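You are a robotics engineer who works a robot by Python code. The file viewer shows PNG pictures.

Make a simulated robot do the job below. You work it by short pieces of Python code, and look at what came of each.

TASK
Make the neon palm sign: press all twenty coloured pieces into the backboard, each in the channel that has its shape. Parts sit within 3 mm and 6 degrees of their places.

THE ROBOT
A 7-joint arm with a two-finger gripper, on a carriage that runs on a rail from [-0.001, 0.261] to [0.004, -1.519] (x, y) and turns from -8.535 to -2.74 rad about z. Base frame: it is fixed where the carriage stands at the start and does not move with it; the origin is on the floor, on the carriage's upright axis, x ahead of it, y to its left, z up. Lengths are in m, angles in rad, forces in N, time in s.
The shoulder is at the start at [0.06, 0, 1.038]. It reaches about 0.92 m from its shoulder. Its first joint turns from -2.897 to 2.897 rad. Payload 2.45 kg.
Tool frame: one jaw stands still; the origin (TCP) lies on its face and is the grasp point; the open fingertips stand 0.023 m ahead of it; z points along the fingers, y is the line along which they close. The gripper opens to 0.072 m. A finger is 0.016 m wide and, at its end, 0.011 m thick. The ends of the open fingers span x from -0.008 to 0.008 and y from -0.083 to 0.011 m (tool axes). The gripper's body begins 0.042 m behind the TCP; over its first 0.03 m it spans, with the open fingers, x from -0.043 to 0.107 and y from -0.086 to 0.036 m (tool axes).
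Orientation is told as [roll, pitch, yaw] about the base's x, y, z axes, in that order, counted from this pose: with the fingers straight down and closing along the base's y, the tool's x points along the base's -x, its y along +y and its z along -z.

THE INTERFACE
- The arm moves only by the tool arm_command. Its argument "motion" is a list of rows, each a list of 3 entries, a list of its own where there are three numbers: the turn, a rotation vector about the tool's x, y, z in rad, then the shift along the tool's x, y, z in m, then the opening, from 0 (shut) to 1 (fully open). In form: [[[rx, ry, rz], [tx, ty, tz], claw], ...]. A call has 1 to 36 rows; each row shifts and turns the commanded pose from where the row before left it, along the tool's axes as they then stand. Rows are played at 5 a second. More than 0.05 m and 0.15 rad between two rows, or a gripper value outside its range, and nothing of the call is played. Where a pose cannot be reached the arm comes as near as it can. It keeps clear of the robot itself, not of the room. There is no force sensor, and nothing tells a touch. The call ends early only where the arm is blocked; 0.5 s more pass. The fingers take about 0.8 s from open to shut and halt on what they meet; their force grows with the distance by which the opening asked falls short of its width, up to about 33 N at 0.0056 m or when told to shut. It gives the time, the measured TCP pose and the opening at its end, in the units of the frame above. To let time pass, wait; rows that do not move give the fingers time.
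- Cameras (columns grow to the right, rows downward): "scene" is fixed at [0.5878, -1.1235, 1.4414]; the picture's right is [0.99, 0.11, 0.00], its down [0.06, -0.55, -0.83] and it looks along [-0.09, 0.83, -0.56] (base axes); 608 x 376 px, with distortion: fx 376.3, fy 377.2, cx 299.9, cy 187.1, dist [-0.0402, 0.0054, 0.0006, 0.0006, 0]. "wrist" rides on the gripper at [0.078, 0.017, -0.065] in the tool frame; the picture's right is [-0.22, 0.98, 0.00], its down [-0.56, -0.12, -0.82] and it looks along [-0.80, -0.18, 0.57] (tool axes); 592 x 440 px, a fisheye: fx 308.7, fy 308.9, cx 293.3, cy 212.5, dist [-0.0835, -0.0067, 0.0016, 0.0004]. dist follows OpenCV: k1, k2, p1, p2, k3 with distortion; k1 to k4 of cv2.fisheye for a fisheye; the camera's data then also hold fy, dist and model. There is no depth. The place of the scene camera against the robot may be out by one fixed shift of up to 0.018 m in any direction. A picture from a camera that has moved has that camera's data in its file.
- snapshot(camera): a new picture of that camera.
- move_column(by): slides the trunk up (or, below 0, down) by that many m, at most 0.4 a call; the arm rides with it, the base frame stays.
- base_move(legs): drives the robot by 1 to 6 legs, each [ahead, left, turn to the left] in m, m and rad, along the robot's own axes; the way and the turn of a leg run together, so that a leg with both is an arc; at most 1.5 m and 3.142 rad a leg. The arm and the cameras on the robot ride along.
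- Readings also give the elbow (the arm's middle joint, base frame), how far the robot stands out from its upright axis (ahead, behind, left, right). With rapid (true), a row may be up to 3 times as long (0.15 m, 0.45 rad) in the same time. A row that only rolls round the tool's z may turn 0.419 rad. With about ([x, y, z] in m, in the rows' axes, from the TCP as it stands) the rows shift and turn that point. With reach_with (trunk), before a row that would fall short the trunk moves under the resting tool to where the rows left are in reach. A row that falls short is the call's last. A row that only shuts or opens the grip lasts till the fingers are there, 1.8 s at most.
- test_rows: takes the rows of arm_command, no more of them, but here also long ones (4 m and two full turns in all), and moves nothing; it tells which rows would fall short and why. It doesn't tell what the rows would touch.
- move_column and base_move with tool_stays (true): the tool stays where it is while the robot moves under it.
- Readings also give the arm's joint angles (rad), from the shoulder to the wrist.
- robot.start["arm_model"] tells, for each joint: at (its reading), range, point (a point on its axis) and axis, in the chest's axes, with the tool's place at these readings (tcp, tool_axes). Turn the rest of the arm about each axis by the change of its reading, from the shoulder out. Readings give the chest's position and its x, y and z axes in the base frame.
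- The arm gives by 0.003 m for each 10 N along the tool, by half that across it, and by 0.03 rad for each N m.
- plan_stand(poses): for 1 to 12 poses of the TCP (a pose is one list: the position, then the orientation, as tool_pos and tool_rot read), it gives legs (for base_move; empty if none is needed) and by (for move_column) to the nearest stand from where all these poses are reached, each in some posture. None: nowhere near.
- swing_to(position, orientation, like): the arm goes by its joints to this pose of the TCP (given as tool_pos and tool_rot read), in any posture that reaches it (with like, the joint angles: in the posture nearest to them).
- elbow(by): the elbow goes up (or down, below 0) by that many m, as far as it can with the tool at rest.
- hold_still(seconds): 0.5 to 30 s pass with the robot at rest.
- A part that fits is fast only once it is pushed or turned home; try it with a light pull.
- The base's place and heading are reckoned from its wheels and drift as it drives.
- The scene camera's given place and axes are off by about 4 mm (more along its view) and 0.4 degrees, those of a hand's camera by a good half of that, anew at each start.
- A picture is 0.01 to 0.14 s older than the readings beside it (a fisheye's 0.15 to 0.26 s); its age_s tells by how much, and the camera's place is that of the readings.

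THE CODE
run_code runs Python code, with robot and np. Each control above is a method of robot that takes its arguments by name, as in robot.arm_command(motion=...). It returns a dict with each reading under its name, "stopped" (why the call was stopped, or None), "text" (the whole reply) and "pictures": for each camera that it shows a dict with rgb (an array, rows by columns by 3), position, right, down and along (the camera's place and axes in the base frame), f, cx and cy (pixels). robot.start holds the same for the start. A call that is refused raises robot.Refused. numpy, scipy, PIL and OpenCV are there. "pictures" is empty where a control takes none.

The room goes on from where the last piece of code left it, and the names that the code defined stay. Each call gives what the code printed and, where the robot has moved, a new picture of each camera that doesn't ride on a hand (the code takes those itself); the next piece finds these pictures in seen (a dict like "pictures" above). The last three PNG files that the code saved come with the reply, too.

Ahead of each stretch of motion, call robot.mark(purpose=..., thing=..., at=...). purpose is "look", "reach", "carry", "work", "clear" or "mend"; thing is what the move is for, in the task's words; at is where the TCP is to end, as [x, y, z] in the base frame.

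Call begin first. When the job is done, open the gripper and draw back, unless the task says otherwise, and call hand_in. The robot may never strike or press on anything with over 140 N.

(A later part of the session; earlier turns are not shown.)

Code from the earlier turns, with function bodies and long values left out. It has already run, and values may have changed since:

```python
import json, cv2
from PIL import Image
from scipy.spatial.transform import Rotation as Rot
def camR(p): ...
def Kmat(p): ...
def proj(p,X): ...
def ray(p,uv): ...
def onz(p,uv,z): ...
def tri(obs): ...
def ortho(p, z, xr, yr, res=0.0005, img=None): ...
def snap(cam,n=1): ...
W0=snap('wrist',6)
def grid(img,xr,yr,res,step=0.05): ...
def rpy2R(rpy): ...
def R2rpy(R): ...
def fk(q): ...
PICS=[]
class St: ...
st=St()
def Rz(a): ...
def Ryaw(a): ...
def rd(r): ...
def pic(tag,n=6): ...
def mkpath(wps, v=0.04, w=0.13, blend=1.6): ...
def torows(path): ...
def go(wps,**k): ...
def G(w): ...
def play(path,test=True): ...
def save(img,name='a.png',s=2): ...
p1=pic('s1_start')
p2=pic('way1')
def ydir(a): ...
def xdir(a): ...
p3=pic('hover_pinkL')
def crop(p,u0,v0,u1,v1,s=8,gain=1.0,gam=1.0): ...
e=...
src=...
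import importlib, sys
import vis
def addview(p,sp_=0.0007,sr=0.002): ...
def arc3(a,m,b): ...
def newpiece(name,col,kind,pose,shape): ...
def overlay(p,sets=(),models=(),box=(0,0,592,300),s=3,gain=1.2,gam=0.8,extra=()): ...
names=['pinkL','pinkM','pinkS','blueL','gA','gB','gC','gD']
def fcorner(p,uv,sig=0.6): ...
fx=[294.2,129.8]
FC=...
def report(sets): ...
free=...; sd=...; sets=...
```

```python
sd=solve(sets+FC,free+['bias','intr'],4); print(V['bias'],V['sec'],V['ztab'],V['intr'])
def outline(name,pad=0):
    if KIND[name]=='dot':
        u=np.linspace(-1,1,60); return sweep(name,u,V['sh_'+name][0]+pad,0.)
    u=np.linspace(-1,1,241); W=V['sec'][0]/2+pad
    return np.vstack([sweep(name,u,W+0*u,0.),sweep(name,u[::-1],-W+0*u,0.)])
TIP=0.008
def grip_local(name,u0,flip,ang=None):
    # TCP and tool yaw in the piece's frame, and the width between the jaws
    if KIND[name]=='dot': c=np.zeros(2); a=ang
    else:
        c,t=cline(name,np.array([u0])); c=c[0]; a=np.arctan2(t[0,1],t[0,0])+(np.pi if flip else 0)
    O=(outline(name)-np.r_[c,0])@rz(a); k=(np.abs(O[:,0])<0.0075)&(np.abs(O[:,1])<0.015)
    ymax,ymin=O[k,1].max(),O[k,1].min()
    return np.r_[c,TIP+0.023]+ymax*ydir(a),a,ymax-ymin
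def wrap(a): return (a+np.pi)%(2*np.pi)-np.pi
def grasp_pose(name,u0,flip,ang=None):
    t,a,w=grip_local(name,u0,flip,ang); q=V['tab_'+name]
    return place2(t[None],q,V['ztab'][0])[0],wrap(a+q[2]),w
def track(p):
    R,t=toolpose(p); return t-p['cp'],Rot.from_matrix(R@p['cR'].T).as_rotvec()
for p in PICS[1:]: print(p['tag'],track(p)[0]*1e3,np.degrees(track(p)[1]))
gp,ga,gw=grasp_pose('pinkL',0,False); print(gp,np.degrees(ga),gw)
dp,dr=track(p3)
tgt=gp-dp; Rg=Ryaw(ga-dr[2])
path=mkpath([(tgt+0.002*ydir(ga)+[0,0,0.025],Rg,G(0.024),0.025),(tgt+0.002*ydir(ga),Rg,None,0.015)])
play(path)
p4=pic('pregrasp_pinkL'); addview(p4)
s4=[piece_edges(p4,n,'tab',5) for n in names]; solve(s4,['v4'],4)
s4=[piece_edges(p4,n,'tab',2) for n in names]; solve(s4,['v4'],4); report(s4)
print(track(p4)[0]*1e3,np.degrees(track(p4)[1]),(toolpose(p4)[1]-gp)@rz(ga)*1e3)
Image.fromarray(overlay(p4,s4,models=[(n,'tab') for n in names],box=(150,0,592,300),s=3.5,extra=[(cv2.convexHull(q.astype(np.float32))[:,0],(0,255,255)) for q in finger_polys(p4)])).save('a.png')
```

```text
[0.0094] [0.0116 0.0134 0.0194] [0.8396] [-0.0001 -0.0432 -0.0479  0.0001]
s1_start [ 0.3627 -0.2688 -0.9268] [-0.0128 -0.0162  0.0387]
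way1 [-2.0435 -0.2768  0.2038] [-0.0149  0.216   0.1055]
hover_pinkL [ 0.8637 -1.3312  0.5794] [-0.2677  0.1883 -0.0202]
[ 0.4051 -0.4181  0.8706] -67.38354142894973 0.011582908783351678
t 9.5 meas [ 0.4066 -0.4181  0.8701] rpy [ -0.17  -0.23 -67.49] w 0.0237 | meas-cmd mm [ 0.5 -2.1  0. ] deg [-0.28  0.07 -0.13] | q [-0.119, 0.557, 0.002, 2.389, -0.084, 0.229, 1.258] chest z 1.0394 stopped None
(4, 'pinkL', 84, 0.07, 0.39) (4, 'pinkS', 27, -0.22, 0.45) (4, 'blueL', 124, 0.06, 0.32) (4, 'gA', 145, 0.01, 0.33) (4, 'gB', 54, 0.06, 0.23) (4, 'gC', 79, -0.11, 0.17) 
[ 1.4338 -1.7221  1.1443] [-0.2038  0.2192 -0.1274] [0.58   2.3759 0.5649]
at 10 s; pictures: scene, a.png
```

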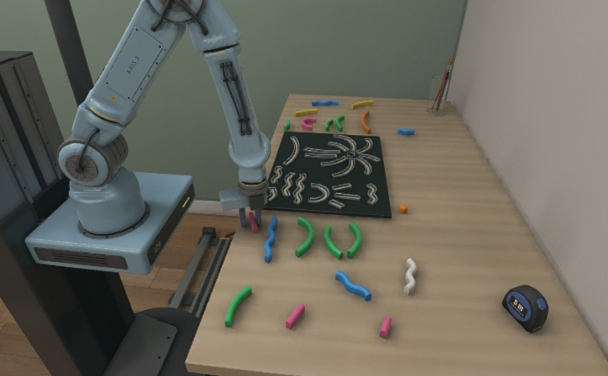

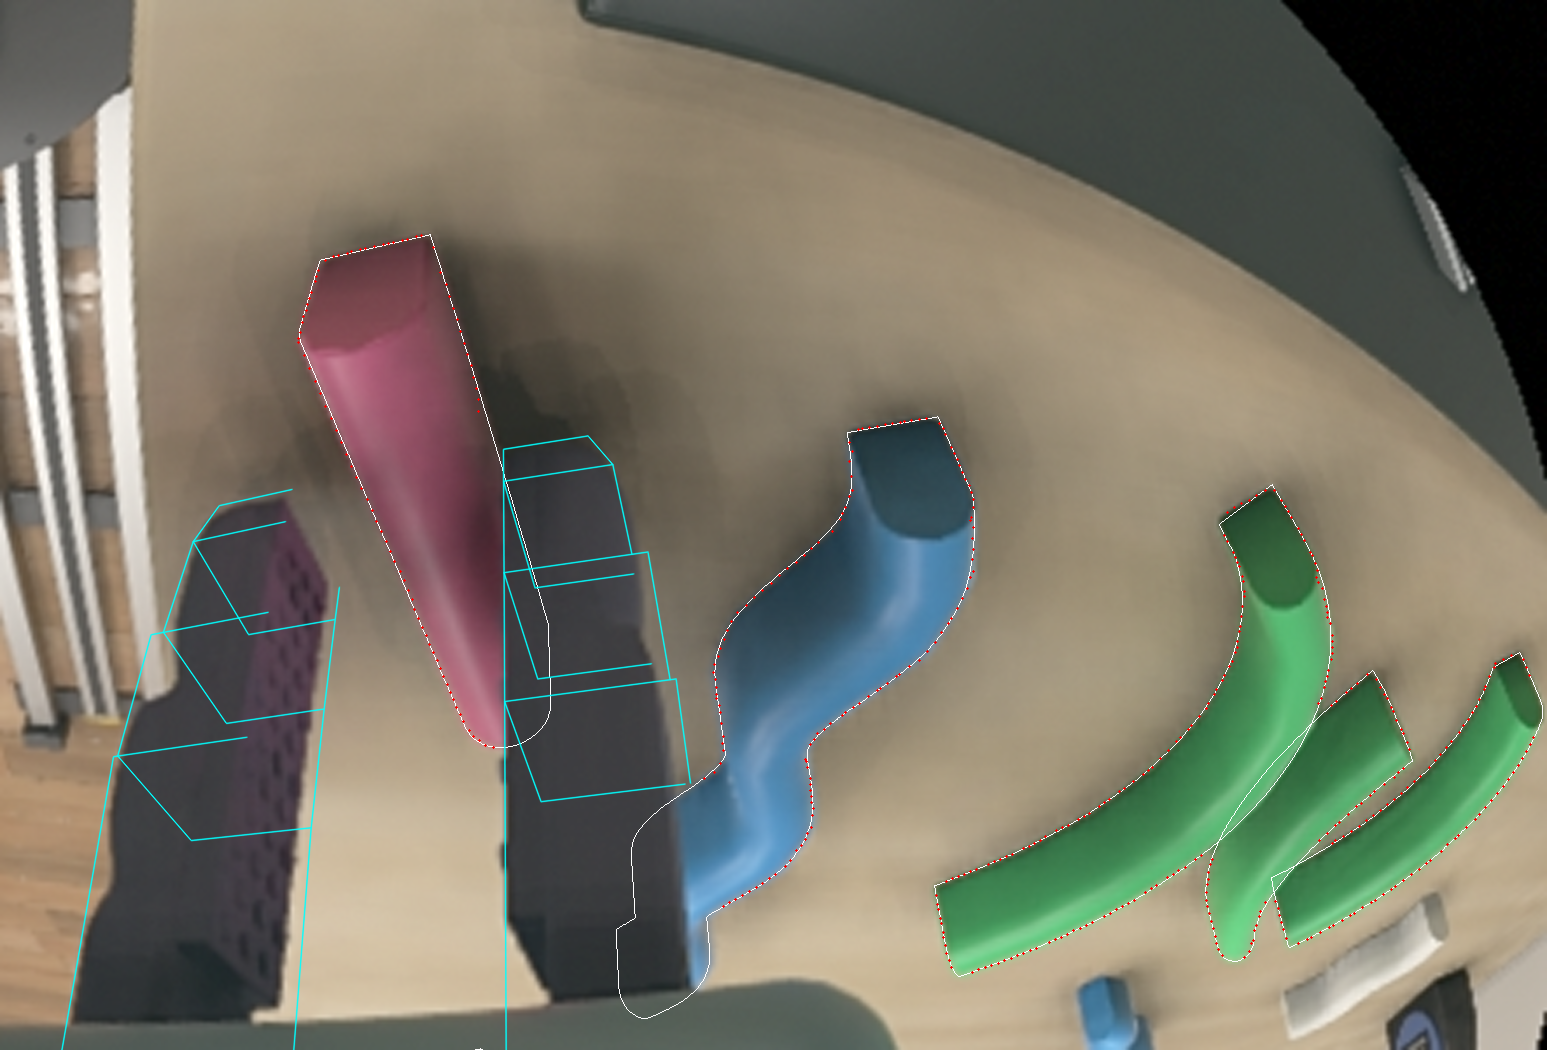

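```python
TAB={}  # (view, piece) -> edge set
def refit(views,names,R=2,free_extra=()):
    for p in views:
        for n in names:
            e=piece_edges(p,n,'tab',R)
            if e: e['wt']=0.4; TAB[(p['idx'],n)]=e
refit((p1,p2,p3,p4),names)
free=['ztab','sec','he','fing','bias','intr']+['tab_'+n for n in names]+['sh_'+n for n in names]+['v1','v2','v3','v4']
sd=solve(list(TAB.values())+FC,free,4,verbose=True)
for k in ['ztab','sec','he','fing','bias','intr','v1','v2','v3','v4','tab_pinkL','sh_pinkL']: print(k,V[k],sd[k])
gp,ga,gw=grasp_pose('pinkL',0,False); print((toolpose(p4)[1]-gp)@rz(ga)*1e3, np.degrees(Rot.from_matrix(toolpose(p4)[0]@Ryaw(ga).T).as_rotvec()))
xr=(0.38,0.76); yr=(-0.38,-0.12); res=0.0005
Image.fromarray(np.hstack([grid(np.clip(ortho(asview(p),0.85,xr,yr,res)*1.3,0,255).astype(np.uint8),xr,yr,res,0.02) for p in (W0,p1,p2)])).save('a.png')
```

```text
it 0 n 1961 mad 0.133
it 1 n 1961 mad 0.13
it 2 n 1961 mad 0.13
it 3 n 1961 mad 0.132
ztab [0.8392] [0.0007]
sec [0.0115 0.0134 0.0194] [0.0001 0.0002 0.0001]
he [ 0.0012 -0.0014 -0.0004 -0.0009 -0.0045 -0.0035] [0.0005 0.0003 0.0006 0.0013 0.0015 0.0021]
fing [0.0074 0.023  0.0002] [0.0001 0.0003 0.0002]
bias [0.0479] [0.0411]
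intr [-0.0001 -0.0291 -0.0681  0.0003] [0.0009 0.2861 0.2756 0.0006]
v1 [-0.0001 -0.0001  0.0002  0.0009 -0.0008  0.0006] [0.0006 0.0006 0.0006 0.0013 0.0013 0.0013]
v2 [-0.0005  0.0003 -0.0005  0.0004  0.0006  0.0015] [0.0004 0.0005 0.0004 0.0014 0.0013 0.0011]
v3 [ 0.0001 -0.0004 -0.0005 -0.0004  0.0003 -0.0007] [0.0005 0.0005 0.0004 0.0013 0.0012 0.0011]
v4 [ 0.0004  0.0001  0.0009 -0.0005  0.0007 -0.0003] [0.0005 0.0005 0.0004 0.0013 0.0012 0.0012]
tab_pinkL [ 0.3995 -0.4202 -1.1733] [0.0005 0.0006 0.0024]
sh_pinkL [0.0613] [0.0002]
[0.7716 2.3289 0.4173] [-0.2037  0.1732 -0.2392]
at 10 s; pictures: a.png
```

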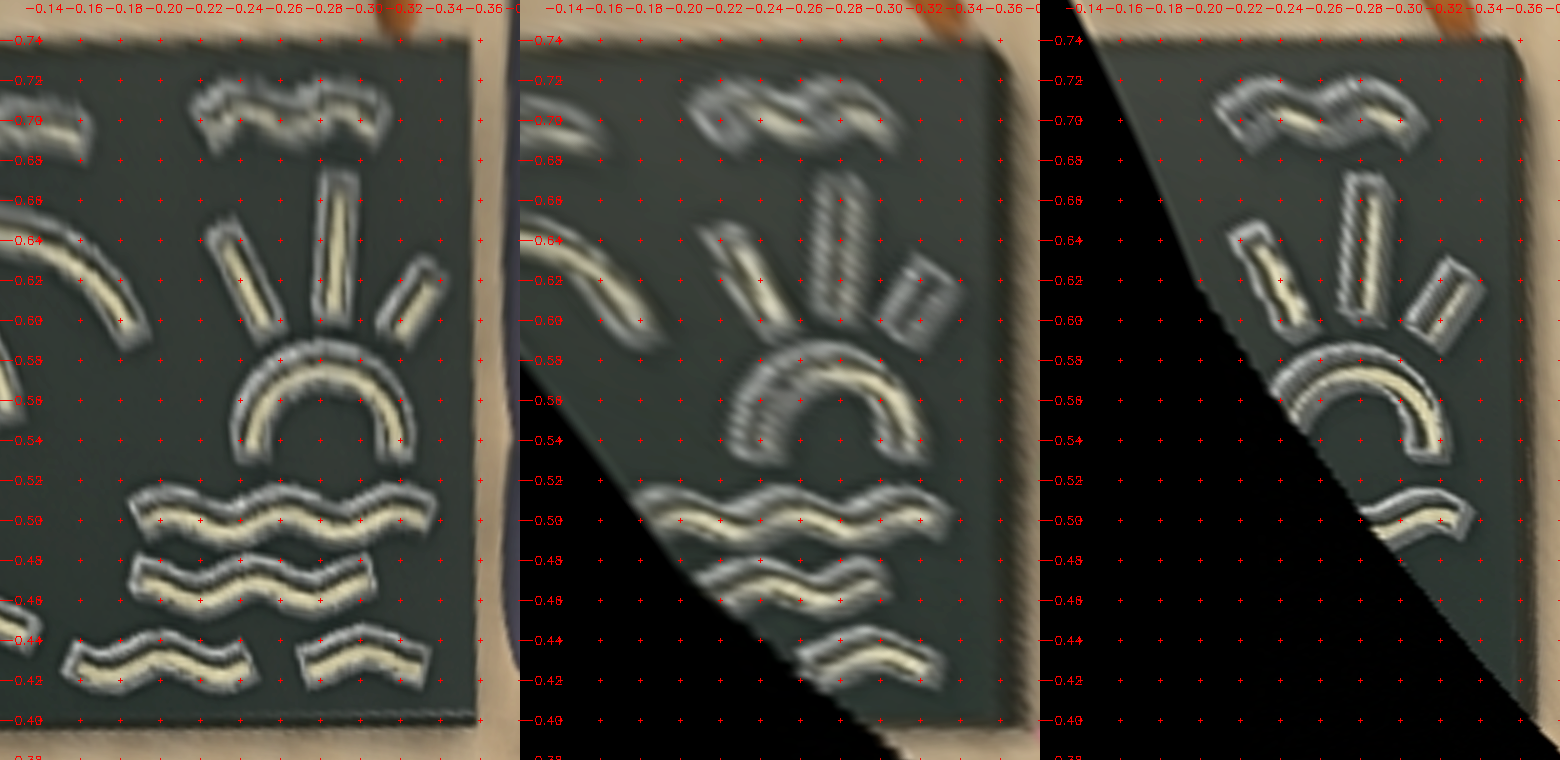

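```python
pa=st.p-0.0018*ydir(ga)+[0,0,-0.0003]
play([(pa,st.R,G(0.016)),(pa,st.R,0.0)])
p5=pic('gripped_pinkL',3); addview(p5)
robot.mark(purpose='carry',thing='long pink ray piece',at=[0.632,-0.280,0.88])
go([(pa+[0,0,0.045],None,None,0.025),((0.49,-0.325,0.95),Ryaw(np.radians(-22)),None)])
p6=pic('way_pinkL',10); addview(p6)
save(p6['rgb'][:320],'a.png',2.5); save(p5['rgb'][:320],'b.png',2)
```

```text
t 10.2 meas [ 0.405  -0.417   0.8699] rpy [ -0.17  -0.23 -67.49] w 0.0107 | meas-cmd mm [ 0.5 -0.3  0.1] deg [-0.28  0.07 -0.13] | q [-0.119, 0.555, 0.002, 2.393, -0.084, 0.227, 1.26] chest z 1.0394 stopped None
t 12.7 meas [ 0.4887 -0.3261  0.9493] rpy [ -0.06  -0.11 -21.89] w 0.0107 | meas-cmd mm [-1.3 -1.1 -0.7] deg [-0.1  -0.08  0.11] | q [-0.091, 0.518, 0.278, 2.028, -0.424, 0.728, 0.714] chest z 1.0393 stopped None
at 13 s; pictures: scene, a.png, b.png
```

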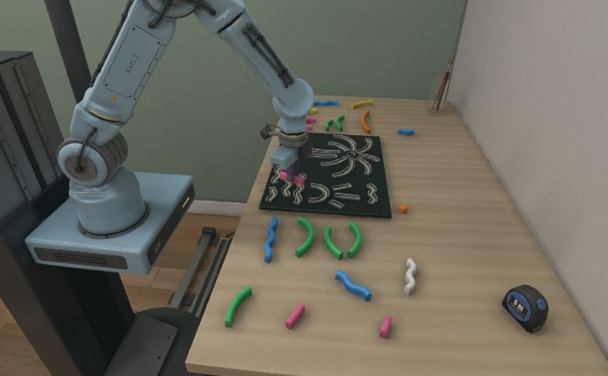

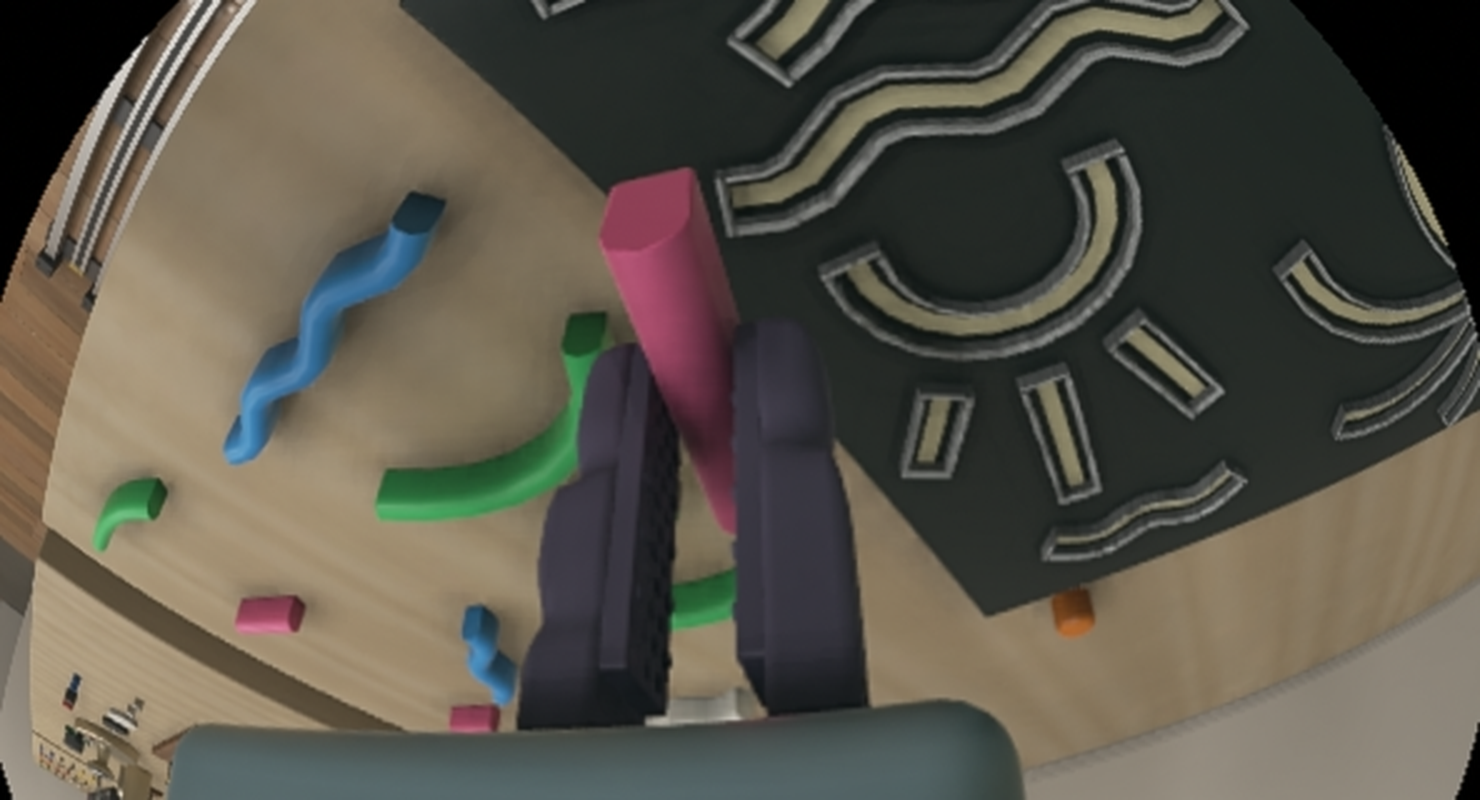

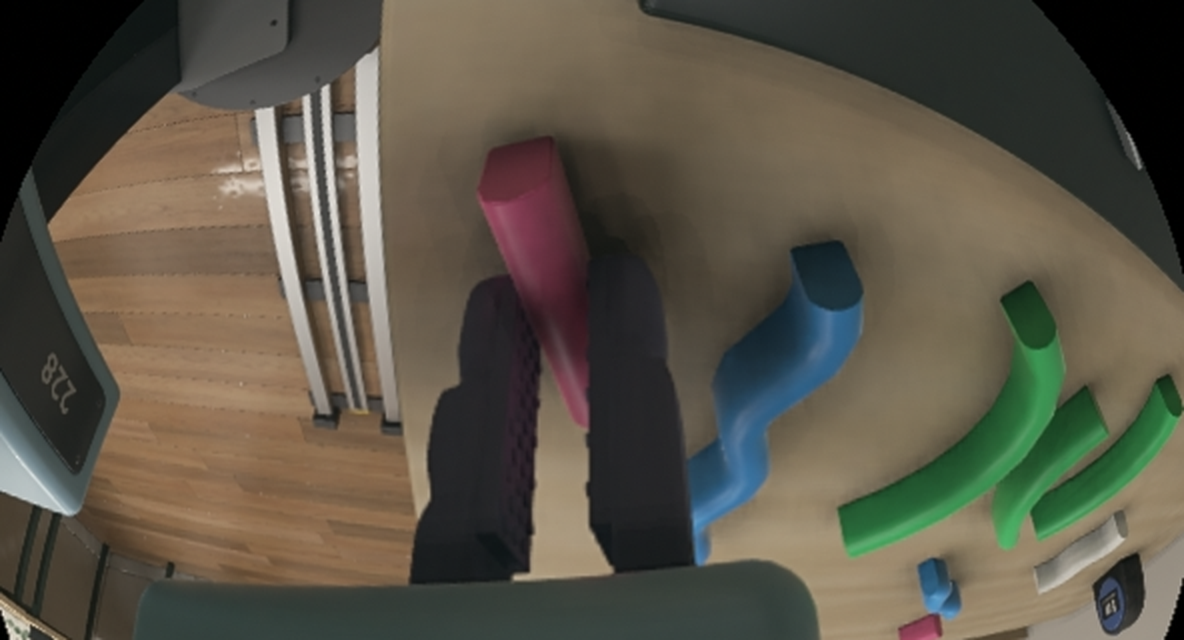

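```python
p6['rgb']=snap('wrist',24)['rgb']
Image.fromarray(crop(p6,280,0,510,230,6,1.5,0.8)).save('a.png')
v6=asview(p6)
print(onz(v6,[[1048/2.5,390/2.5],[1076/2.5,488/2.5]],0.849))
```

```text
[[ 0.6099 -0.2878  0.849 ]
 [ 0.6682 -0.2921  0.849 ]]
at 13 s; pictures: a.png
```

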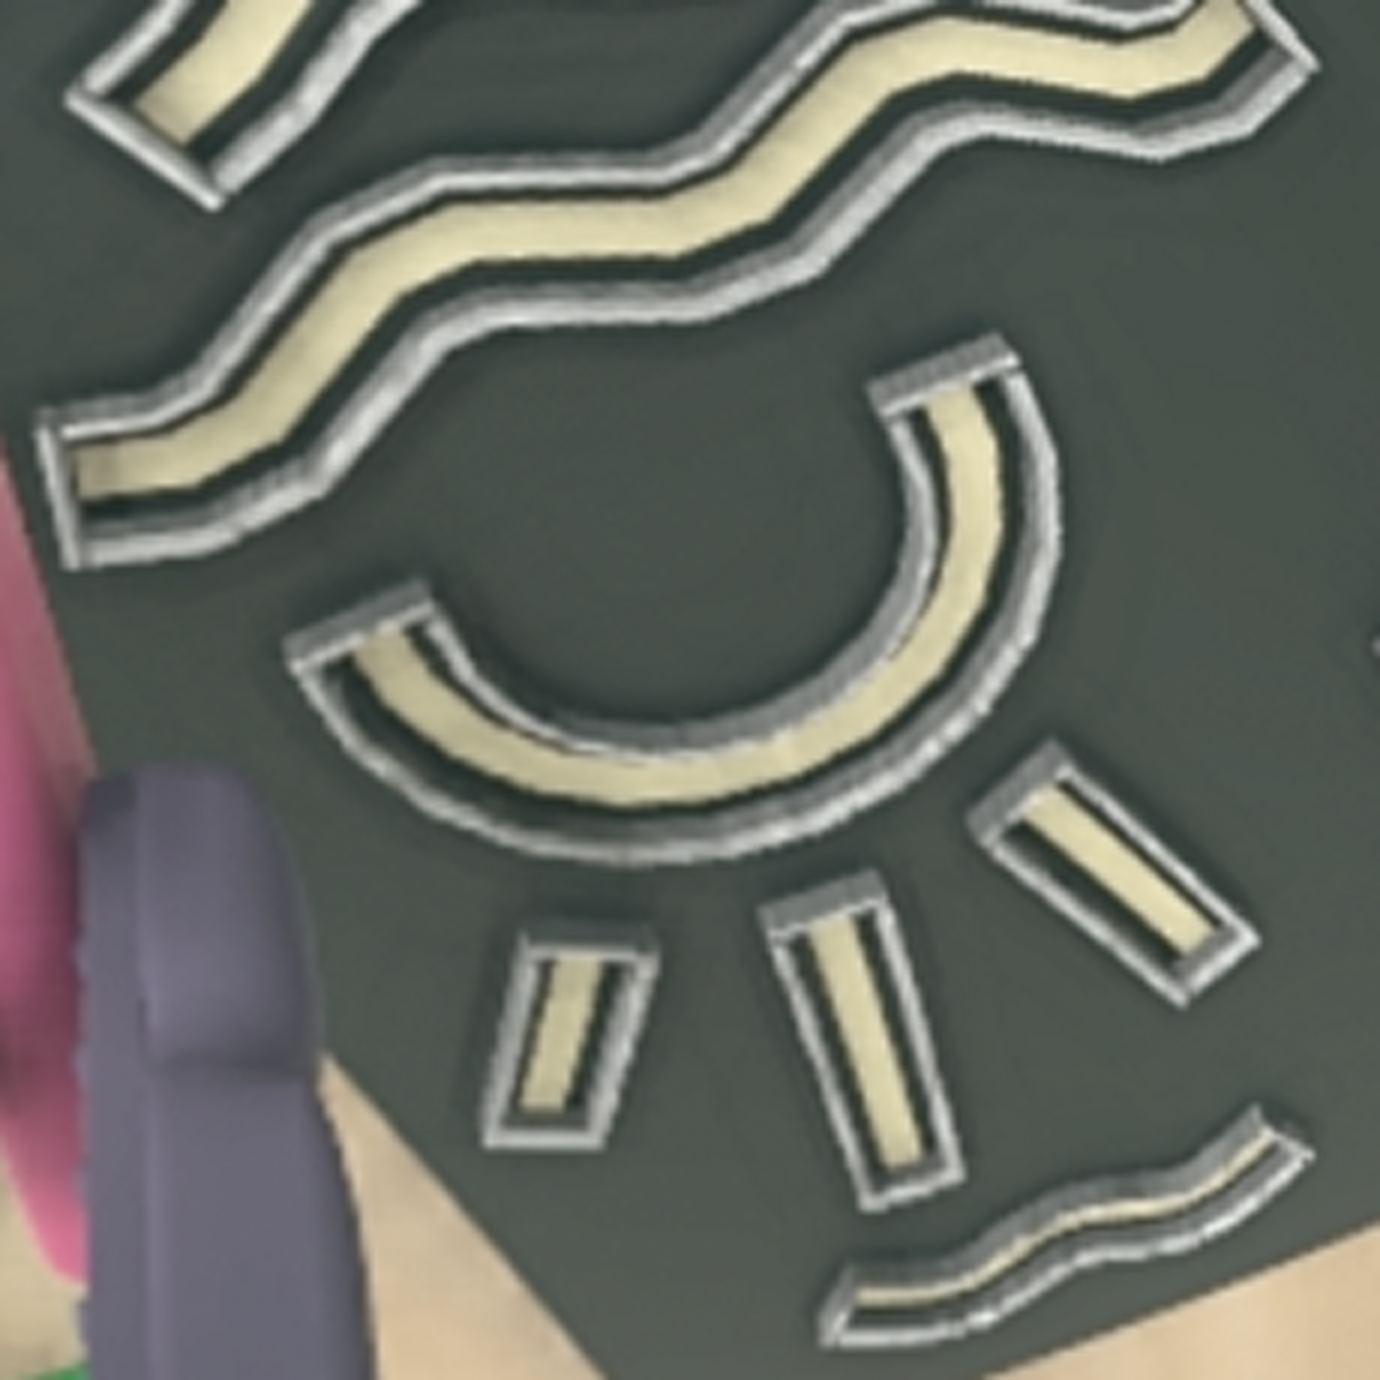

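```python
src2=r'''
# channels: V['cs'] = strip half width, strip height, outer half width, wall height, inner half width, lip half width, end gap outer, end gap inner
def ch_pts(name,g):
    # g rows: u, side factor, type, end flag
    ws,zs,wo,hw,wi,wl,eo,ei=V['cs']; ty=g[:,2].astype(int)
    lat=np.array([ws,wo,wo,wi,wl])[ty]; z=np.array([zs,hw,0,0,hw])[ty]; ext=np.array([ei,eo,eo,ei,ei+wl-wi])[ty]*g[:,3]
    if KIND[name]=='dot': return sweep(name,g[:,0],lat+V['dotr'][0],z)
    return sweep(name,g[:,0],lat*g[:,1],z,ext)
def ch_world(name,g): return place2(ch_pts(name,g),V['ch_'+name],V['zb'][0])
def ch_polys(p,name):
    us=np.linspace(-1,1,25); e=np.zeros(25); e[0]=-1; e[-1]=1
    uv=np.stack([pw(p,ch_world(name,np.c_[us,s+0*us,ty+0*us,e])) for s in (-1,1) for ty in (1,2)],1)
    return [uv[i:i+2].reshape(-1,2) for i in range(24)]
def ch_edges(p,name,R=2.0,occ=None,types=(0,1,2,3)):
    Rc,cam=campose(p); q=V['ch_'+name]; dot=KIND[name]=='dot'
    c0=pw(p,np.array([[q[0],q[1],V['zb'][0]]]))[0]; dist=np.linalg.norm(cam-[q[0],q[1],V['zb'][0]]); mpp=dist/309
    L=0.06 if dot else slen(name); n=int(np.clip(L/(2.5*mpp),6,120)); us=np.linspace(-1,1,n+2)[1:-1]
    rows=[]
    for ty in types:
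        if dot:
            if ty>0: rows+=[[u,1,ty,0] for u in us]
            continue
        for s in (-1,1): rows+=[[u,s,ty,0] for u in us]
        if ty>0:
            m=int(np.clip(0.012/(1.2*mpp),3,20))
            for e in (-1,1): rows+=[[e,k,ty,e] for k in np.linspace(-0.7,0.7,m)]
    g=np.array(rows,float); X=ch_world(name,g); end=g[:,3]!=0; ty=g[:,2].astype(int)
    g2=g.copy(); g2[end,1]+=0.02; g2[~end,0]+=0.002; T=ch_world(name,g2)-X; T/=np.linalg.norm(T,axis=1)[:,None]+1e-12
    if dot: N=X-[q[0],q[1],0]; N[:,2]=0; N/=np.linalg.norm(N,axis=1)[:,None]
    else:
        _,t=cline(name,g[:,0]); N=np.where(end[:,None],t*g[:,3:4],np.c_[-t[:,1],t[:,0]]*g[:,1:2]); N=np.c_[N,0*N[:,0]]@rz(q[2]).T
    d=cam-X; slope=(d*N).sum(1)/d[:,2]    # >0: the camera is on the outer side of this wall
    ws,zs,wo,hw,wi,wl,eo,ei=V['cs']
    ok=np.ones(len(g),bool)
    ok&=~((ty==1)&(slope>-0.03)); ok&=~((ty==2)&(slope<0.15)); ok&=~((ty==3)&((slope>-0.15)|end)); ok&=~((ty==4)&(slope<0.35))
    P=pw(p,X); t=pw(p,X+1e-4*T)-P; t/=np.linalg.norm(t,axis=1)[:,None]+1e-12; n=np.c_[t[:,1],-t[:,0]]
    sc=((pw(p,X+1e-4*N)-P)*n).sum(1)/1e-4; n*=np.sign(sc)[:,None]; sc=np.abs(sc)    # px per m across the edge
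    near=np.maximum(slope,0)*hw; far=np.maximum(-slope,0)*hw
    ok&=~((ty==0)&(((wi-ws-near)*sc<1.3)|((wi+ws-far-np.maximum(far-(wi-ws),0)*0)*sc<3)|((np.minimum(2*ws,wi+ws-far))*sc<2.5)))
    ok&=~((ty==3)&(((wi-ws)*sc<2.0)|((2*wi-far)*sc<4)))
    ok&=~((ty==4)&((wi-ws-near)*sc<2.0)&~end); ok&=~((ty==4)&end)
    if not dot:
        # floor edges hidden behind an end wall
        for e in (-1,1):
            E=ch_world(name,np.array([[e,0,1,e]],float))[0]; ok&=~((ty!=1)&(ty!=2)&(np.linalg.norm((X-E)[:,:2],axis=1)<0.006+hw*np.linalg.norm(d[:,:2],axis=1)/d[:,2]*(((cam-E)[:2]*(E-X)[:,:2]).sum(1)>0)))
    n[(ty==3)|(ty==4)]*=-1    # now bright to dark along n
    if occ is None: occ=gripmask(p)
    ok&=(look(occ,P)==0)&(look(occ,P+2*n)==0)&(look(occ,P-2*n)==0)&(((X-cam)@Rc)[:,2]>0)
    if ok.sum()<5: return None
    g,P,n,t,ty=g[ok],P[ok],n[ok],t[ok],ty[ok]
    ts=np.arange(-R-1.5,R+1.51,0.25); pts=P[:,None]+n[:,None]*ts[None,:,None]
    if 'gray' not in p: p['gray']=p['rgb'].astype(np.float32).mean(2,keepdims=True); p['coef']=ndi.spline_filter(p['gray'][...,0],3)
    sm=lambda uv: ndi.map_coordinates(p['coef'],[uv[...,1],uv[...,0]],order=3,prefilter=False,mode='nearest')
    prof=(sm(pts+0.6*t[:,None])+sm(pts-0.6*t[:,None])+sm(pts))/3
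    gr=-(prof[:,4:]-prof[:,:-4]); tg=ts[2:-2]
    pk=(gr[:,1:-1]>=gr[:,:-2])&(gr[:,1:-1]>gr[:,2:]); scr=np.where(pk,gr[:,1:-1]*np.exp(-0.5*(tg[1:-1]/R)**2),-1); j=scr.argmax(1)+1; i=np.arange(len(j))
    a,b,c=gr[i,j-1],gr[i,j],gr[i,j+1]; E=tg[j]+0.25*0.5*(a-c)/np.minimum(a-2*b+c,-1e-6)
    ok=(scr.max(1)>0)&(b>np.where(ty==0,14,7))&(np.abs(E)<R+0.3)
    if ok.sum()<5: return None
    g=g[ok]; n=n[ok]; M=P[ok]+n*E[ok,None]; ty=ty[ok]; wt=np.array([1,1,0.6,0.5,0.6])[ty]*np.where(g[:,3]!=0,1.3,1)
    return dict(view=p['idx'],name=name,where='ch',deps=['sh_'+name,'ch_'+name,'zb','cs','cbias']+(['dotr'] if dot else [])+vdeps(p),M=M,n=n,g=g,sig=0.4,wt=0.4,w0=wt,
        res=lambda: (((pw(p,ch_world(name,g))-M)*n).sum(1)+V['cbias'][ty])*wt)
'''
open('vis.py','a').write(src2); exec(src2,vis.__dict__); from vis import *
setp('cs',[0.003,0.0003,0.0082,0.005,0.0065,0.0072,0.0025,0.001],[0.001,0.0002,0.001,0.002,0.001,0.001,0.002,0.001]); setp('zb',[0.851],0.005); setp('cbias',np.zeros(5),0.3); setp('dotr',[0.002],0.002)
# held piece
def sethand(name,u0,flip,ang=None,key='hand'):
    t,a,w=grip_local(name,u0,flip,ang); Rm=rz(-a)
    setp(key+'_'+name,np.r_[-Rm@t,0,0,wrap(-a)],[0.002,0.0007,0.001,0.03,0.03,0.03])
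sethand('pinkL',0,False)
e=piece_edges(p6,'pinkL','hand',5); solve([e],['hand_pinkL']); e=piece_edges(p6,'pinkL','hand',2); sd=solve([e],['hand_pinkL']); report([e]); print(V['hand_pinkL'],sd,PRI['hand_pinkL'][0])
HAND={(6,'pinkL'):e}
def occl(p,held=None,inn=(),skip=None,tab=()):
    m=gripmask(p)
    if held: m=np.maximum(m,fullmask(piece_polys(p,held,'hand')[0],2))
    for n in inn:
        if n!=skip: m=np.maximum(m,fullmask(piece_polys(p,n,'in')[0],2))
    return m
p6['held']='pinkL'; p5['held']='pinkL'
rest=['pinkM','pinkS','blueL','gA','gD']
for R in (4,2):
    s6=[piece_edges(p6,n,'tab',R,occl(p6,'pinkL')) for n in rest]; solve(s6,['v6'],3)
report(s6)
for e in s6:
    if e: e['wt']=0.4; TAB[(6,e['name'])]=e
v6=asview(p6)
P6=lambda u,v: np.array([280+u/6-0.42,v/6-0.42])
for nm,(a,b) in dict(pinkL=((835,915),(903,1165)),pinkM=((1040,795),(1197,950)),pinkS=((578,950),(540,1112)),blueL=((78,475),(1235,15)),sun=((372,635),(948,395))).items():
    print(nm,onz(v6,[P6(*a),P6(*b)],0.851).tolist())
print(onz(v6,P6(740,775),0.851))
```

```text
Traceback (most recent call last):
  File "code19", line 71, in <module>
    sethand('pinkL',0,False)
    ~~~~~~~^^^^^^^^^^^^^^^^^
  File "code19", line 69, in sethand
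    t,a,w=grip_local(name,u0,flip,ang); Rm=rz(-a)
          ~~~~~~~~~~^^^^^^^^^^^^^^^^^^
  File "code15", line 11, in grip_local
    if KIND[name]=='dot': c=np.zeros(2); a=ang
       ~~~~^^^^^^
KeyError: 'pinkL'
at 13 s; pictures: none, as the robot has not moved
```

```python
print(list(V)[:20], vis.V is V, sys.modules['vis'] is vis, list(vis.V)[:5])
og=TAB[(2,'gA')]['res'].__globals__; print(og is vis.__dict__, list(og['V'])[:40], og['KIND'])
```

```text
Traceback (most recent call last):
  File "code20", line 2, in <module>
    print(list(V)[:20], vis.V is V, sys.modules['vis'] is vis, list(vis.V)[:5])
                                    ~~~~~~~~~~~^^^^^^^
KeyError: 'vis'
at 13 s; pictures: none, as the robot has not moved
```

```python
og=TAB[(2,'gA')]['res'].__globals__; print(list(og['V'])[:40], og['KIND'])
_keep={k:og[k] for k in ('V','PRI','KIND','COL','TC')}; _new=(dict(V),dict(PRI))
exec(src,globals()); exec(src2,globals()); globals().update(_keep); V.update(_new[0]); PRI.update(_new[1])
print(list(V))
def sethand(name,u0,flip,ang=None,key='hand'):
    t,a,w=grip_local(name,u0,flip,ang); Rm=rz(-a)
    setp(key+'_'+name,np.r_[-Rm@t,0,0,wrap(-a)],[0.002,0.0007,0.001,0.03,0.03,0.03])
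sethand('pinkL',0,False)
e=piece_edges(p6,'pinkL','hand',5); solve([e],['hand_pinkL']); e=piece_edges(p6,'pinkL','hand',2); sd=solve([e],['hand_pinkL']); report([e]); print(V['hand_pinkL'],sd,PRI['hand_pinkL'][0])
HAND={(6,'pinkL'):e}
def occl(p,held=None,inn=(),skip=None,tab=()):
    m=gripmask(p)
    if held: m=np.maximum(m,fullmask(piece_polys(p,held,'hand')[0],2))
    for n in inn:
        if n!=skip: m=np.maximum(m,fullmask(piece_polys(p,n,'in')[0],2))
    return m
p6['held']='pinkL'; p5['held']='pinkL'
rest=['pinkM','pinkS','blueL','gA','gD']
for R in (4,2):
    s6=[piece_edges(p6,n,'tab',R,occl(p6,'pinkL')) for n in rest]; solve(s6,['v6'],3)
report(s6)
for e in s6:
    if e: e['wt']=0.4; TAB[(6,e['name'])]=e
v6=asview(p6)
P6=lambda u,v: np.array([280+u/6-0.42,v/6-0.42])
for nm,(a,b) in dict(pinkL=((835,915),(903,1165)),pinkM=((1040,795),(1197,950)),pinkS=((578,950),(540,1112)),blueL=((78,475),(1235,15)),sun=((372,635),(948,395))).items():
    print(nm,onz(v6,[P6(*a),P6(*b)],0.851).round(4).tolist())
print(onz(v6,P6(740,775),0.851))
```

```text
['v0', 'v1', 'v2', 'v3', 'he', 'intr', 'bias', 'stand0', 'stand1', 'sec', 'ztab', 'tab_pinkL', 'sh_pinkL', 'tab_pinkM', 'sh_pinkM', 'tab_pinkS', 'sh_pinkS', 'tab_blueL', 'sh_blueL', 'tab_gA', 'sh_gA', 'tab_gB', 'sh_gB', 'tab_gC', 'sh_gC', 'tab_gD', 'sh_gD', 'fing', 'v4', 'v5', 'v6'] {'pinkL': 'line', 'pinkM': 'line', 'pinkS': 'line', 'blueL': 'wave', 'gA': 'arc', 'gB': 'arc', 'gC': 'arc', 'gD': 'arc'}
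['v0', 'v1', 'v2', 'v3', 'he', 'intr', 'bias', 'stand0', 'stand1', 'sec', 'ztab', 'tab_pinkL', 'sh_pinkL', 'tab_pinkM', 'sh_pinkM', 'tab_pinkS', 'sh_pinkS', 'tab_blueL', 'sh_blueL', 'tab_gA', 'sh_gA', 'tab_gB', 'sh_gB', 'tab_gC', 'sh_gC', 'tab_gD', 'sh_gD', 'fing', 'v4', 'v5', 'v6', 'cs', 'zb', 'cbias', 'dotr']
(6, 'pinkL', 66, 0.01, 0.24) 
[-0.0019 -0.006  -0.0297  0.0026  0.0216  0.0051] {'hand_pinkL': array([0.0003, 0.0001, 0.0004, 0.0065, 0.0077, 0.0027])} [ 0.     -0.0057 -0.031   0.      0.      0.    ]
(6, 'pinkM', 31, 0.0, 0.16) (6, 'pinkS', 13, -0.12, 0.24) (6, 'blueL', 125, 0.12, 0.43) (6, 'gA', 102, 0.07, 0.36) (6, 'gD', 37, 0.05, 0.17) 
pinkL [[0.6013, -0.2869, 0.851], [0.661, -0.2922, 0.851]]
pinkM [[0.5943, -0.2539, 0.851], [0.6367, -0.2352, 0.851]]
pinkS [[0.5894, -0.3204, 0.851], [0.617, -0.338, 0.851]]
blueL [[0.497, -0.3347, 0.851], [0.4968, -0.1945, 0.851]]
sun [[0.5314, -0.3198, 0.851], [0.5317, -0.2482, 0.851]]
[ 0.5719 -0.2905  0.851 ]
at 13 s; pictures: none, as the robot has not moved
```

```python
def newch(name,pose): setp('ch_'+name,pose,[0.02,0.02,0.3] if KIND[name]!='dot' else [0.02,0.02,1e-9])
newch('pinkL',[0.6305,-0.2895,np.radians(-5)]); newch('pinkM',[0.615,-0.2448,np.radians(23.8)]); newch('pinkS',[0.6028,-0.329,np.radians(-32.5)])
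newch('blueL',[0.500,-0.2648,-np.pi/2])
ps,sh=arc3((0.529,-0.2482),(0.570,-0.285),(0.529,-0.3198)); newpiece('sun','pink','arc',[0.47,0.18,0],sh); newch('sun',ps)
def chlines(p,name,types=(0,1,2)):
    out=[]; us=np.linspace(-1,1,60); e=np.zeros(60); e[0]=-1; e[-1]=1
    for ty in types:
        g=np.vstack([np.c_[us,1+0*us,ty+0*us,e],np.c_[us,-1+0*us,ty+0*us,e][::-1]]); g=np.vstack([g,g[:1]])
        out.append((pw(p,ch_world(name,g)),[(255,255,0),(0,255,255),(255,0,255),(0,255,0),(0,128,255)][ty]))
    return out
chs=['pinkL','pinkM','pinkS','blueL','sun']
Image.fromarray(overlay(p6,box=(280,0,510,230),s=6,gain=1.5,extra=sum([chlines(p6,n,(0,1)) for n in chs],[]))).save('a.png')
Image.fromarray(overlay(p2,box=(520,60,592,220),s=8,gain=1.5,extra=sum([chlines(p2,n,(0,1)) for n in chs],[]))).save('b.png')
```

```text
at 13 s; pictures: a.png, b.png
```

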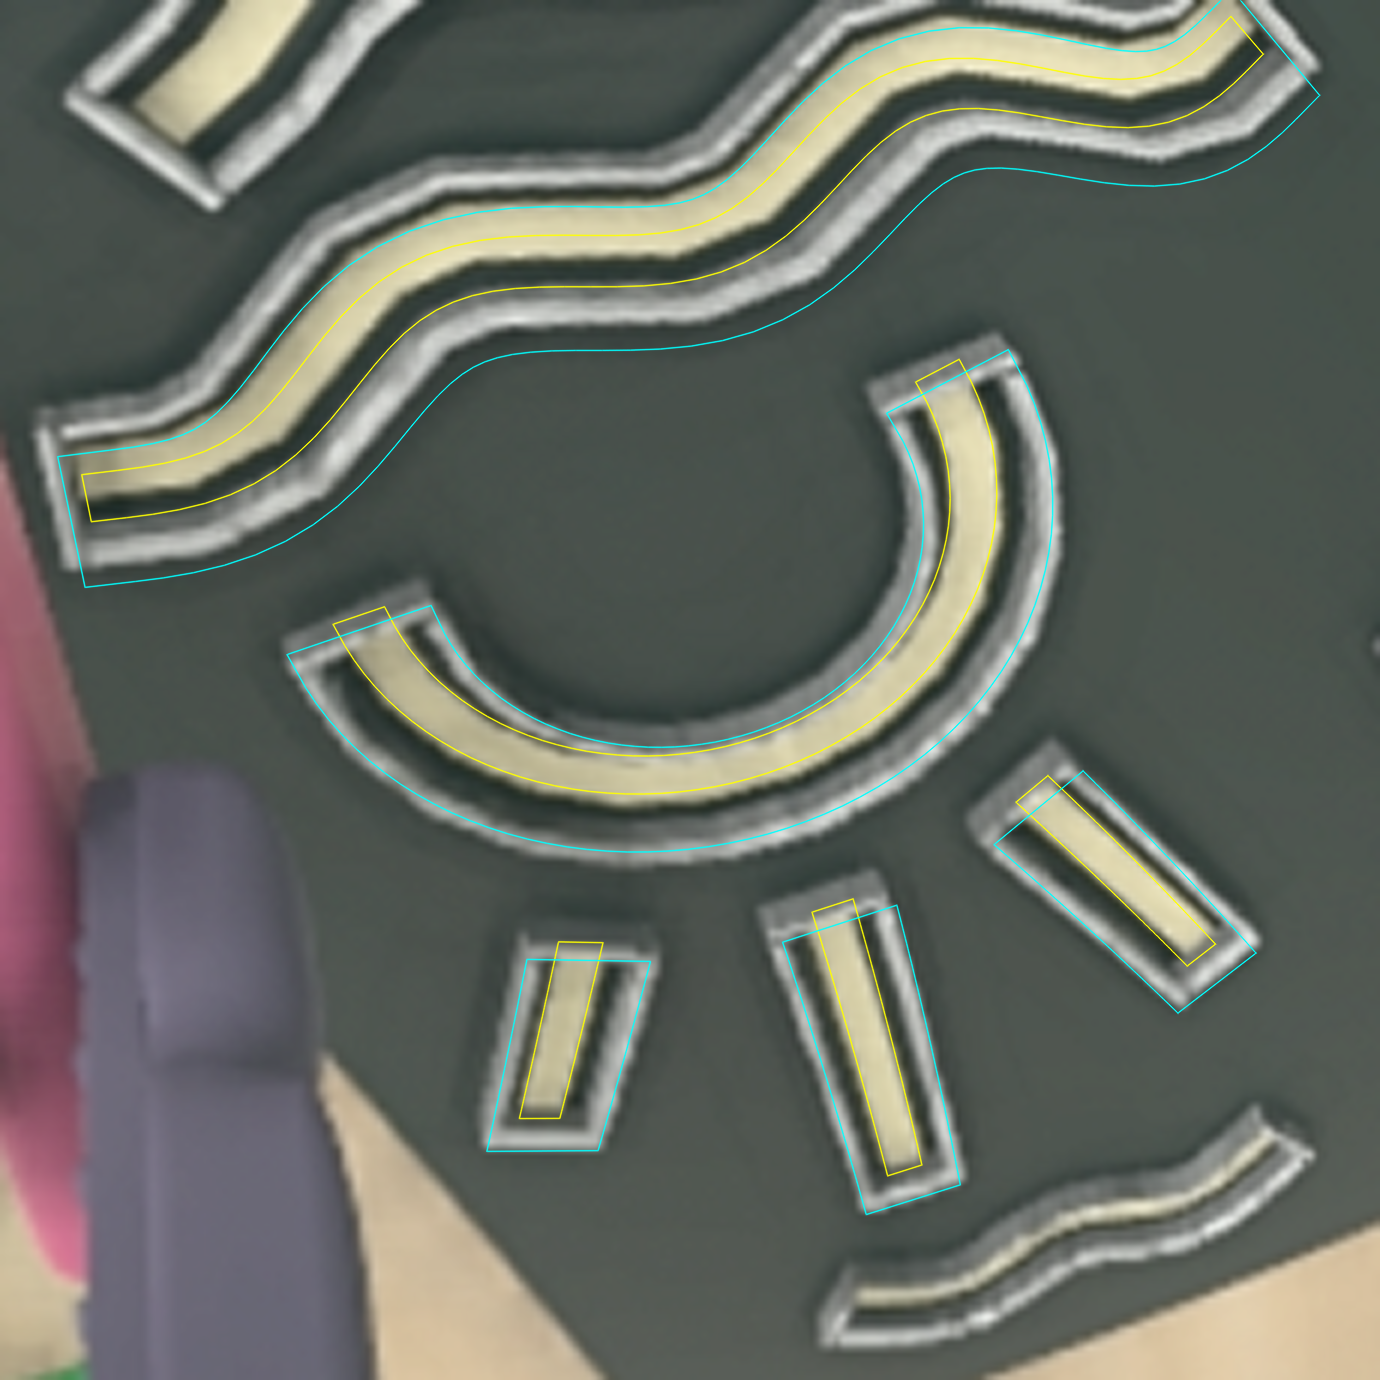

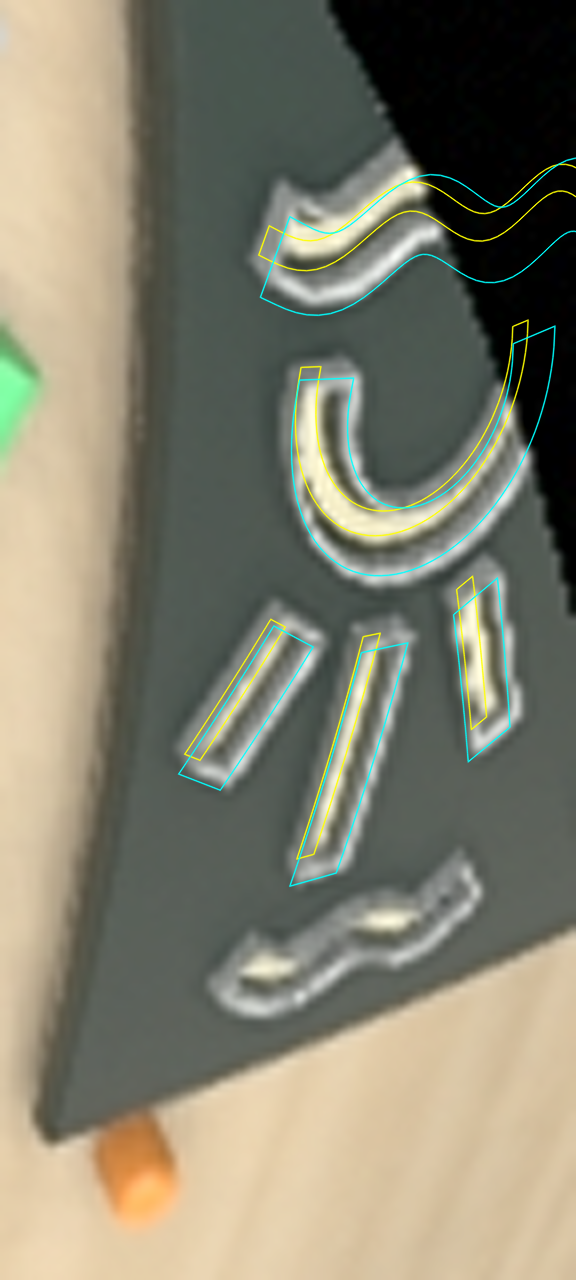

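```python
V['ch_blueL'][0]=0.4965
CH={}
def chfit(views,chs,R,types=(0,1,2,3)):
    out=[]
    for p in views:
        oc=occl(p,p.get('held'),p.get('inn',()))
        for n in chs:
            if n in p.get('inn',()): continue
            e=ch_edges(p,n,R,oc,types)
            if e: CH[(p['idx'],n)]=e; out.append(e)
            else: CH.pop((p['idx'],n),None)
    return out
def glob(): return ['ztab','sec','he','fing','bias','intr','zb','cs','cbias']
for R,fr in ((2.5,[]),(2,['cs']),(1.5,['cs','zb']),(1.5,None),(1.2,None)):
    ss=chfit((p6,p2),chs,R,(0,1,2) if fr==[] else (0,1,2,3))
    if fr is None: sd=solve(ss+list(TAB.values())+list(HAND.values())+FC,glob()+['ch_'+n for n in chs]+['sh_'+n for n in names+['sun']]+['tab_'+n for n in names]+['v1','v2','v3','v4','v6','hand_pinkL'],3)
    else: sd=solve(ss,['ch_'+n for n in chs]+['sh_sun']+fr,3)
report(ss)
for k in glob()+['ch_'+n for n in chs]+['sh_sun','hand_pinkL','v6']: print(k,V[k],sd[k])
Image.fromarray(overlay(p6,ss,box=(280,0,510,230),s=6,gain=1.5,extra=sum([chlines(p6,n,(0,1,3)) for n in chs],[]))).save('a.png')
```

```text
(6, 'pinkL', 124, -0.03, 0.14) (6, 'pinkM', 106, 0.15, 0.34) (6, 'pinkS', 78, 0.03, 0.18) (6, 'blueL', 450, -0.01, 0.23) (6, 'sun', 274, -0.01, 0.23) (2, 'pinkL', 42, -0.07, 0.1) (2, 'pinkM', 18, 0.19, 0.29) (2, 'pinkS', 30, 0.05, 0.19) (2, 'blueL', 15, -0.0, 0.15) (2, 'sun', 53, -0.01, 0.18) 
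ztab [0.8387] [0.0006]
sec [0.0115 0.0136 0.0194] [0.0001 0.0002 0.0001]
he [ 0.0012 -0.001  -0.0005 -0.0002 -0.0043 -0.0008] [0.0004 0.0003 0.0005 0.0012 0.0014 0.0018]
fing [0.0074 0.0231 0.0003] [0.0001 0.0003 0.0001]
bias [0.0233] [0.0382]
intr [-0.0005  0.1526 -0.0939  0.0001] [0.0009 0.2673 0.2586 0.0005]
zb [0.8517] [0.0007]
cs [0.0031 0.0005 0.0085 0.0054 0.0066 0.0072 0.0025 0.001 ] [0.0001 0.0002 0.0001 0.0002 0.0002 0.001  0.0002 0.001 ]
cbias [ 0.0904  0.1786 -0.1433 -0.0238  0.    ] [0.1622 0.1074 0.1272 0.2728 0.3   ]
ch_pinkL [ 0.6282 -0.29   -0.0631] [0.0008 0.0007 0.004 ]
ch_pinkM [ 0.6126 -0.246   0.4593] [0.0008 0.0008 0.0067]
ch_pinkS [ 0.6014 -0.3279 -0.5859] [0.0007 0.0007 0.0104]
ch_blueL [ 0.4967 -0.2642 -1.5652] [0.0006 0.0007 0.0021]
ch_sun [ 0.5714 -0.2839 -1.5647] [0.0007 0.0007 0.0053]
sh_sun [ 0.1243 -1.7039  0.0039  0.0556  0.002 ] [0.0005 0.0198 0.0165 0.0317 0.0276]
hand_pinkL [-0.0018 -0.0059 -0.0298  0.0013  0.0216  0.0022] [0.0004 0.0002 0.0006 0.0068 0.0079 0.0033]
v6 [-0.0016  0.0002  0.0007 -0.0005  0.0013 -0.0019] [0.0005 0.0005 0.0004 0.0012 0.0013 0.0012]
at 13 s; pictures: a.png
```

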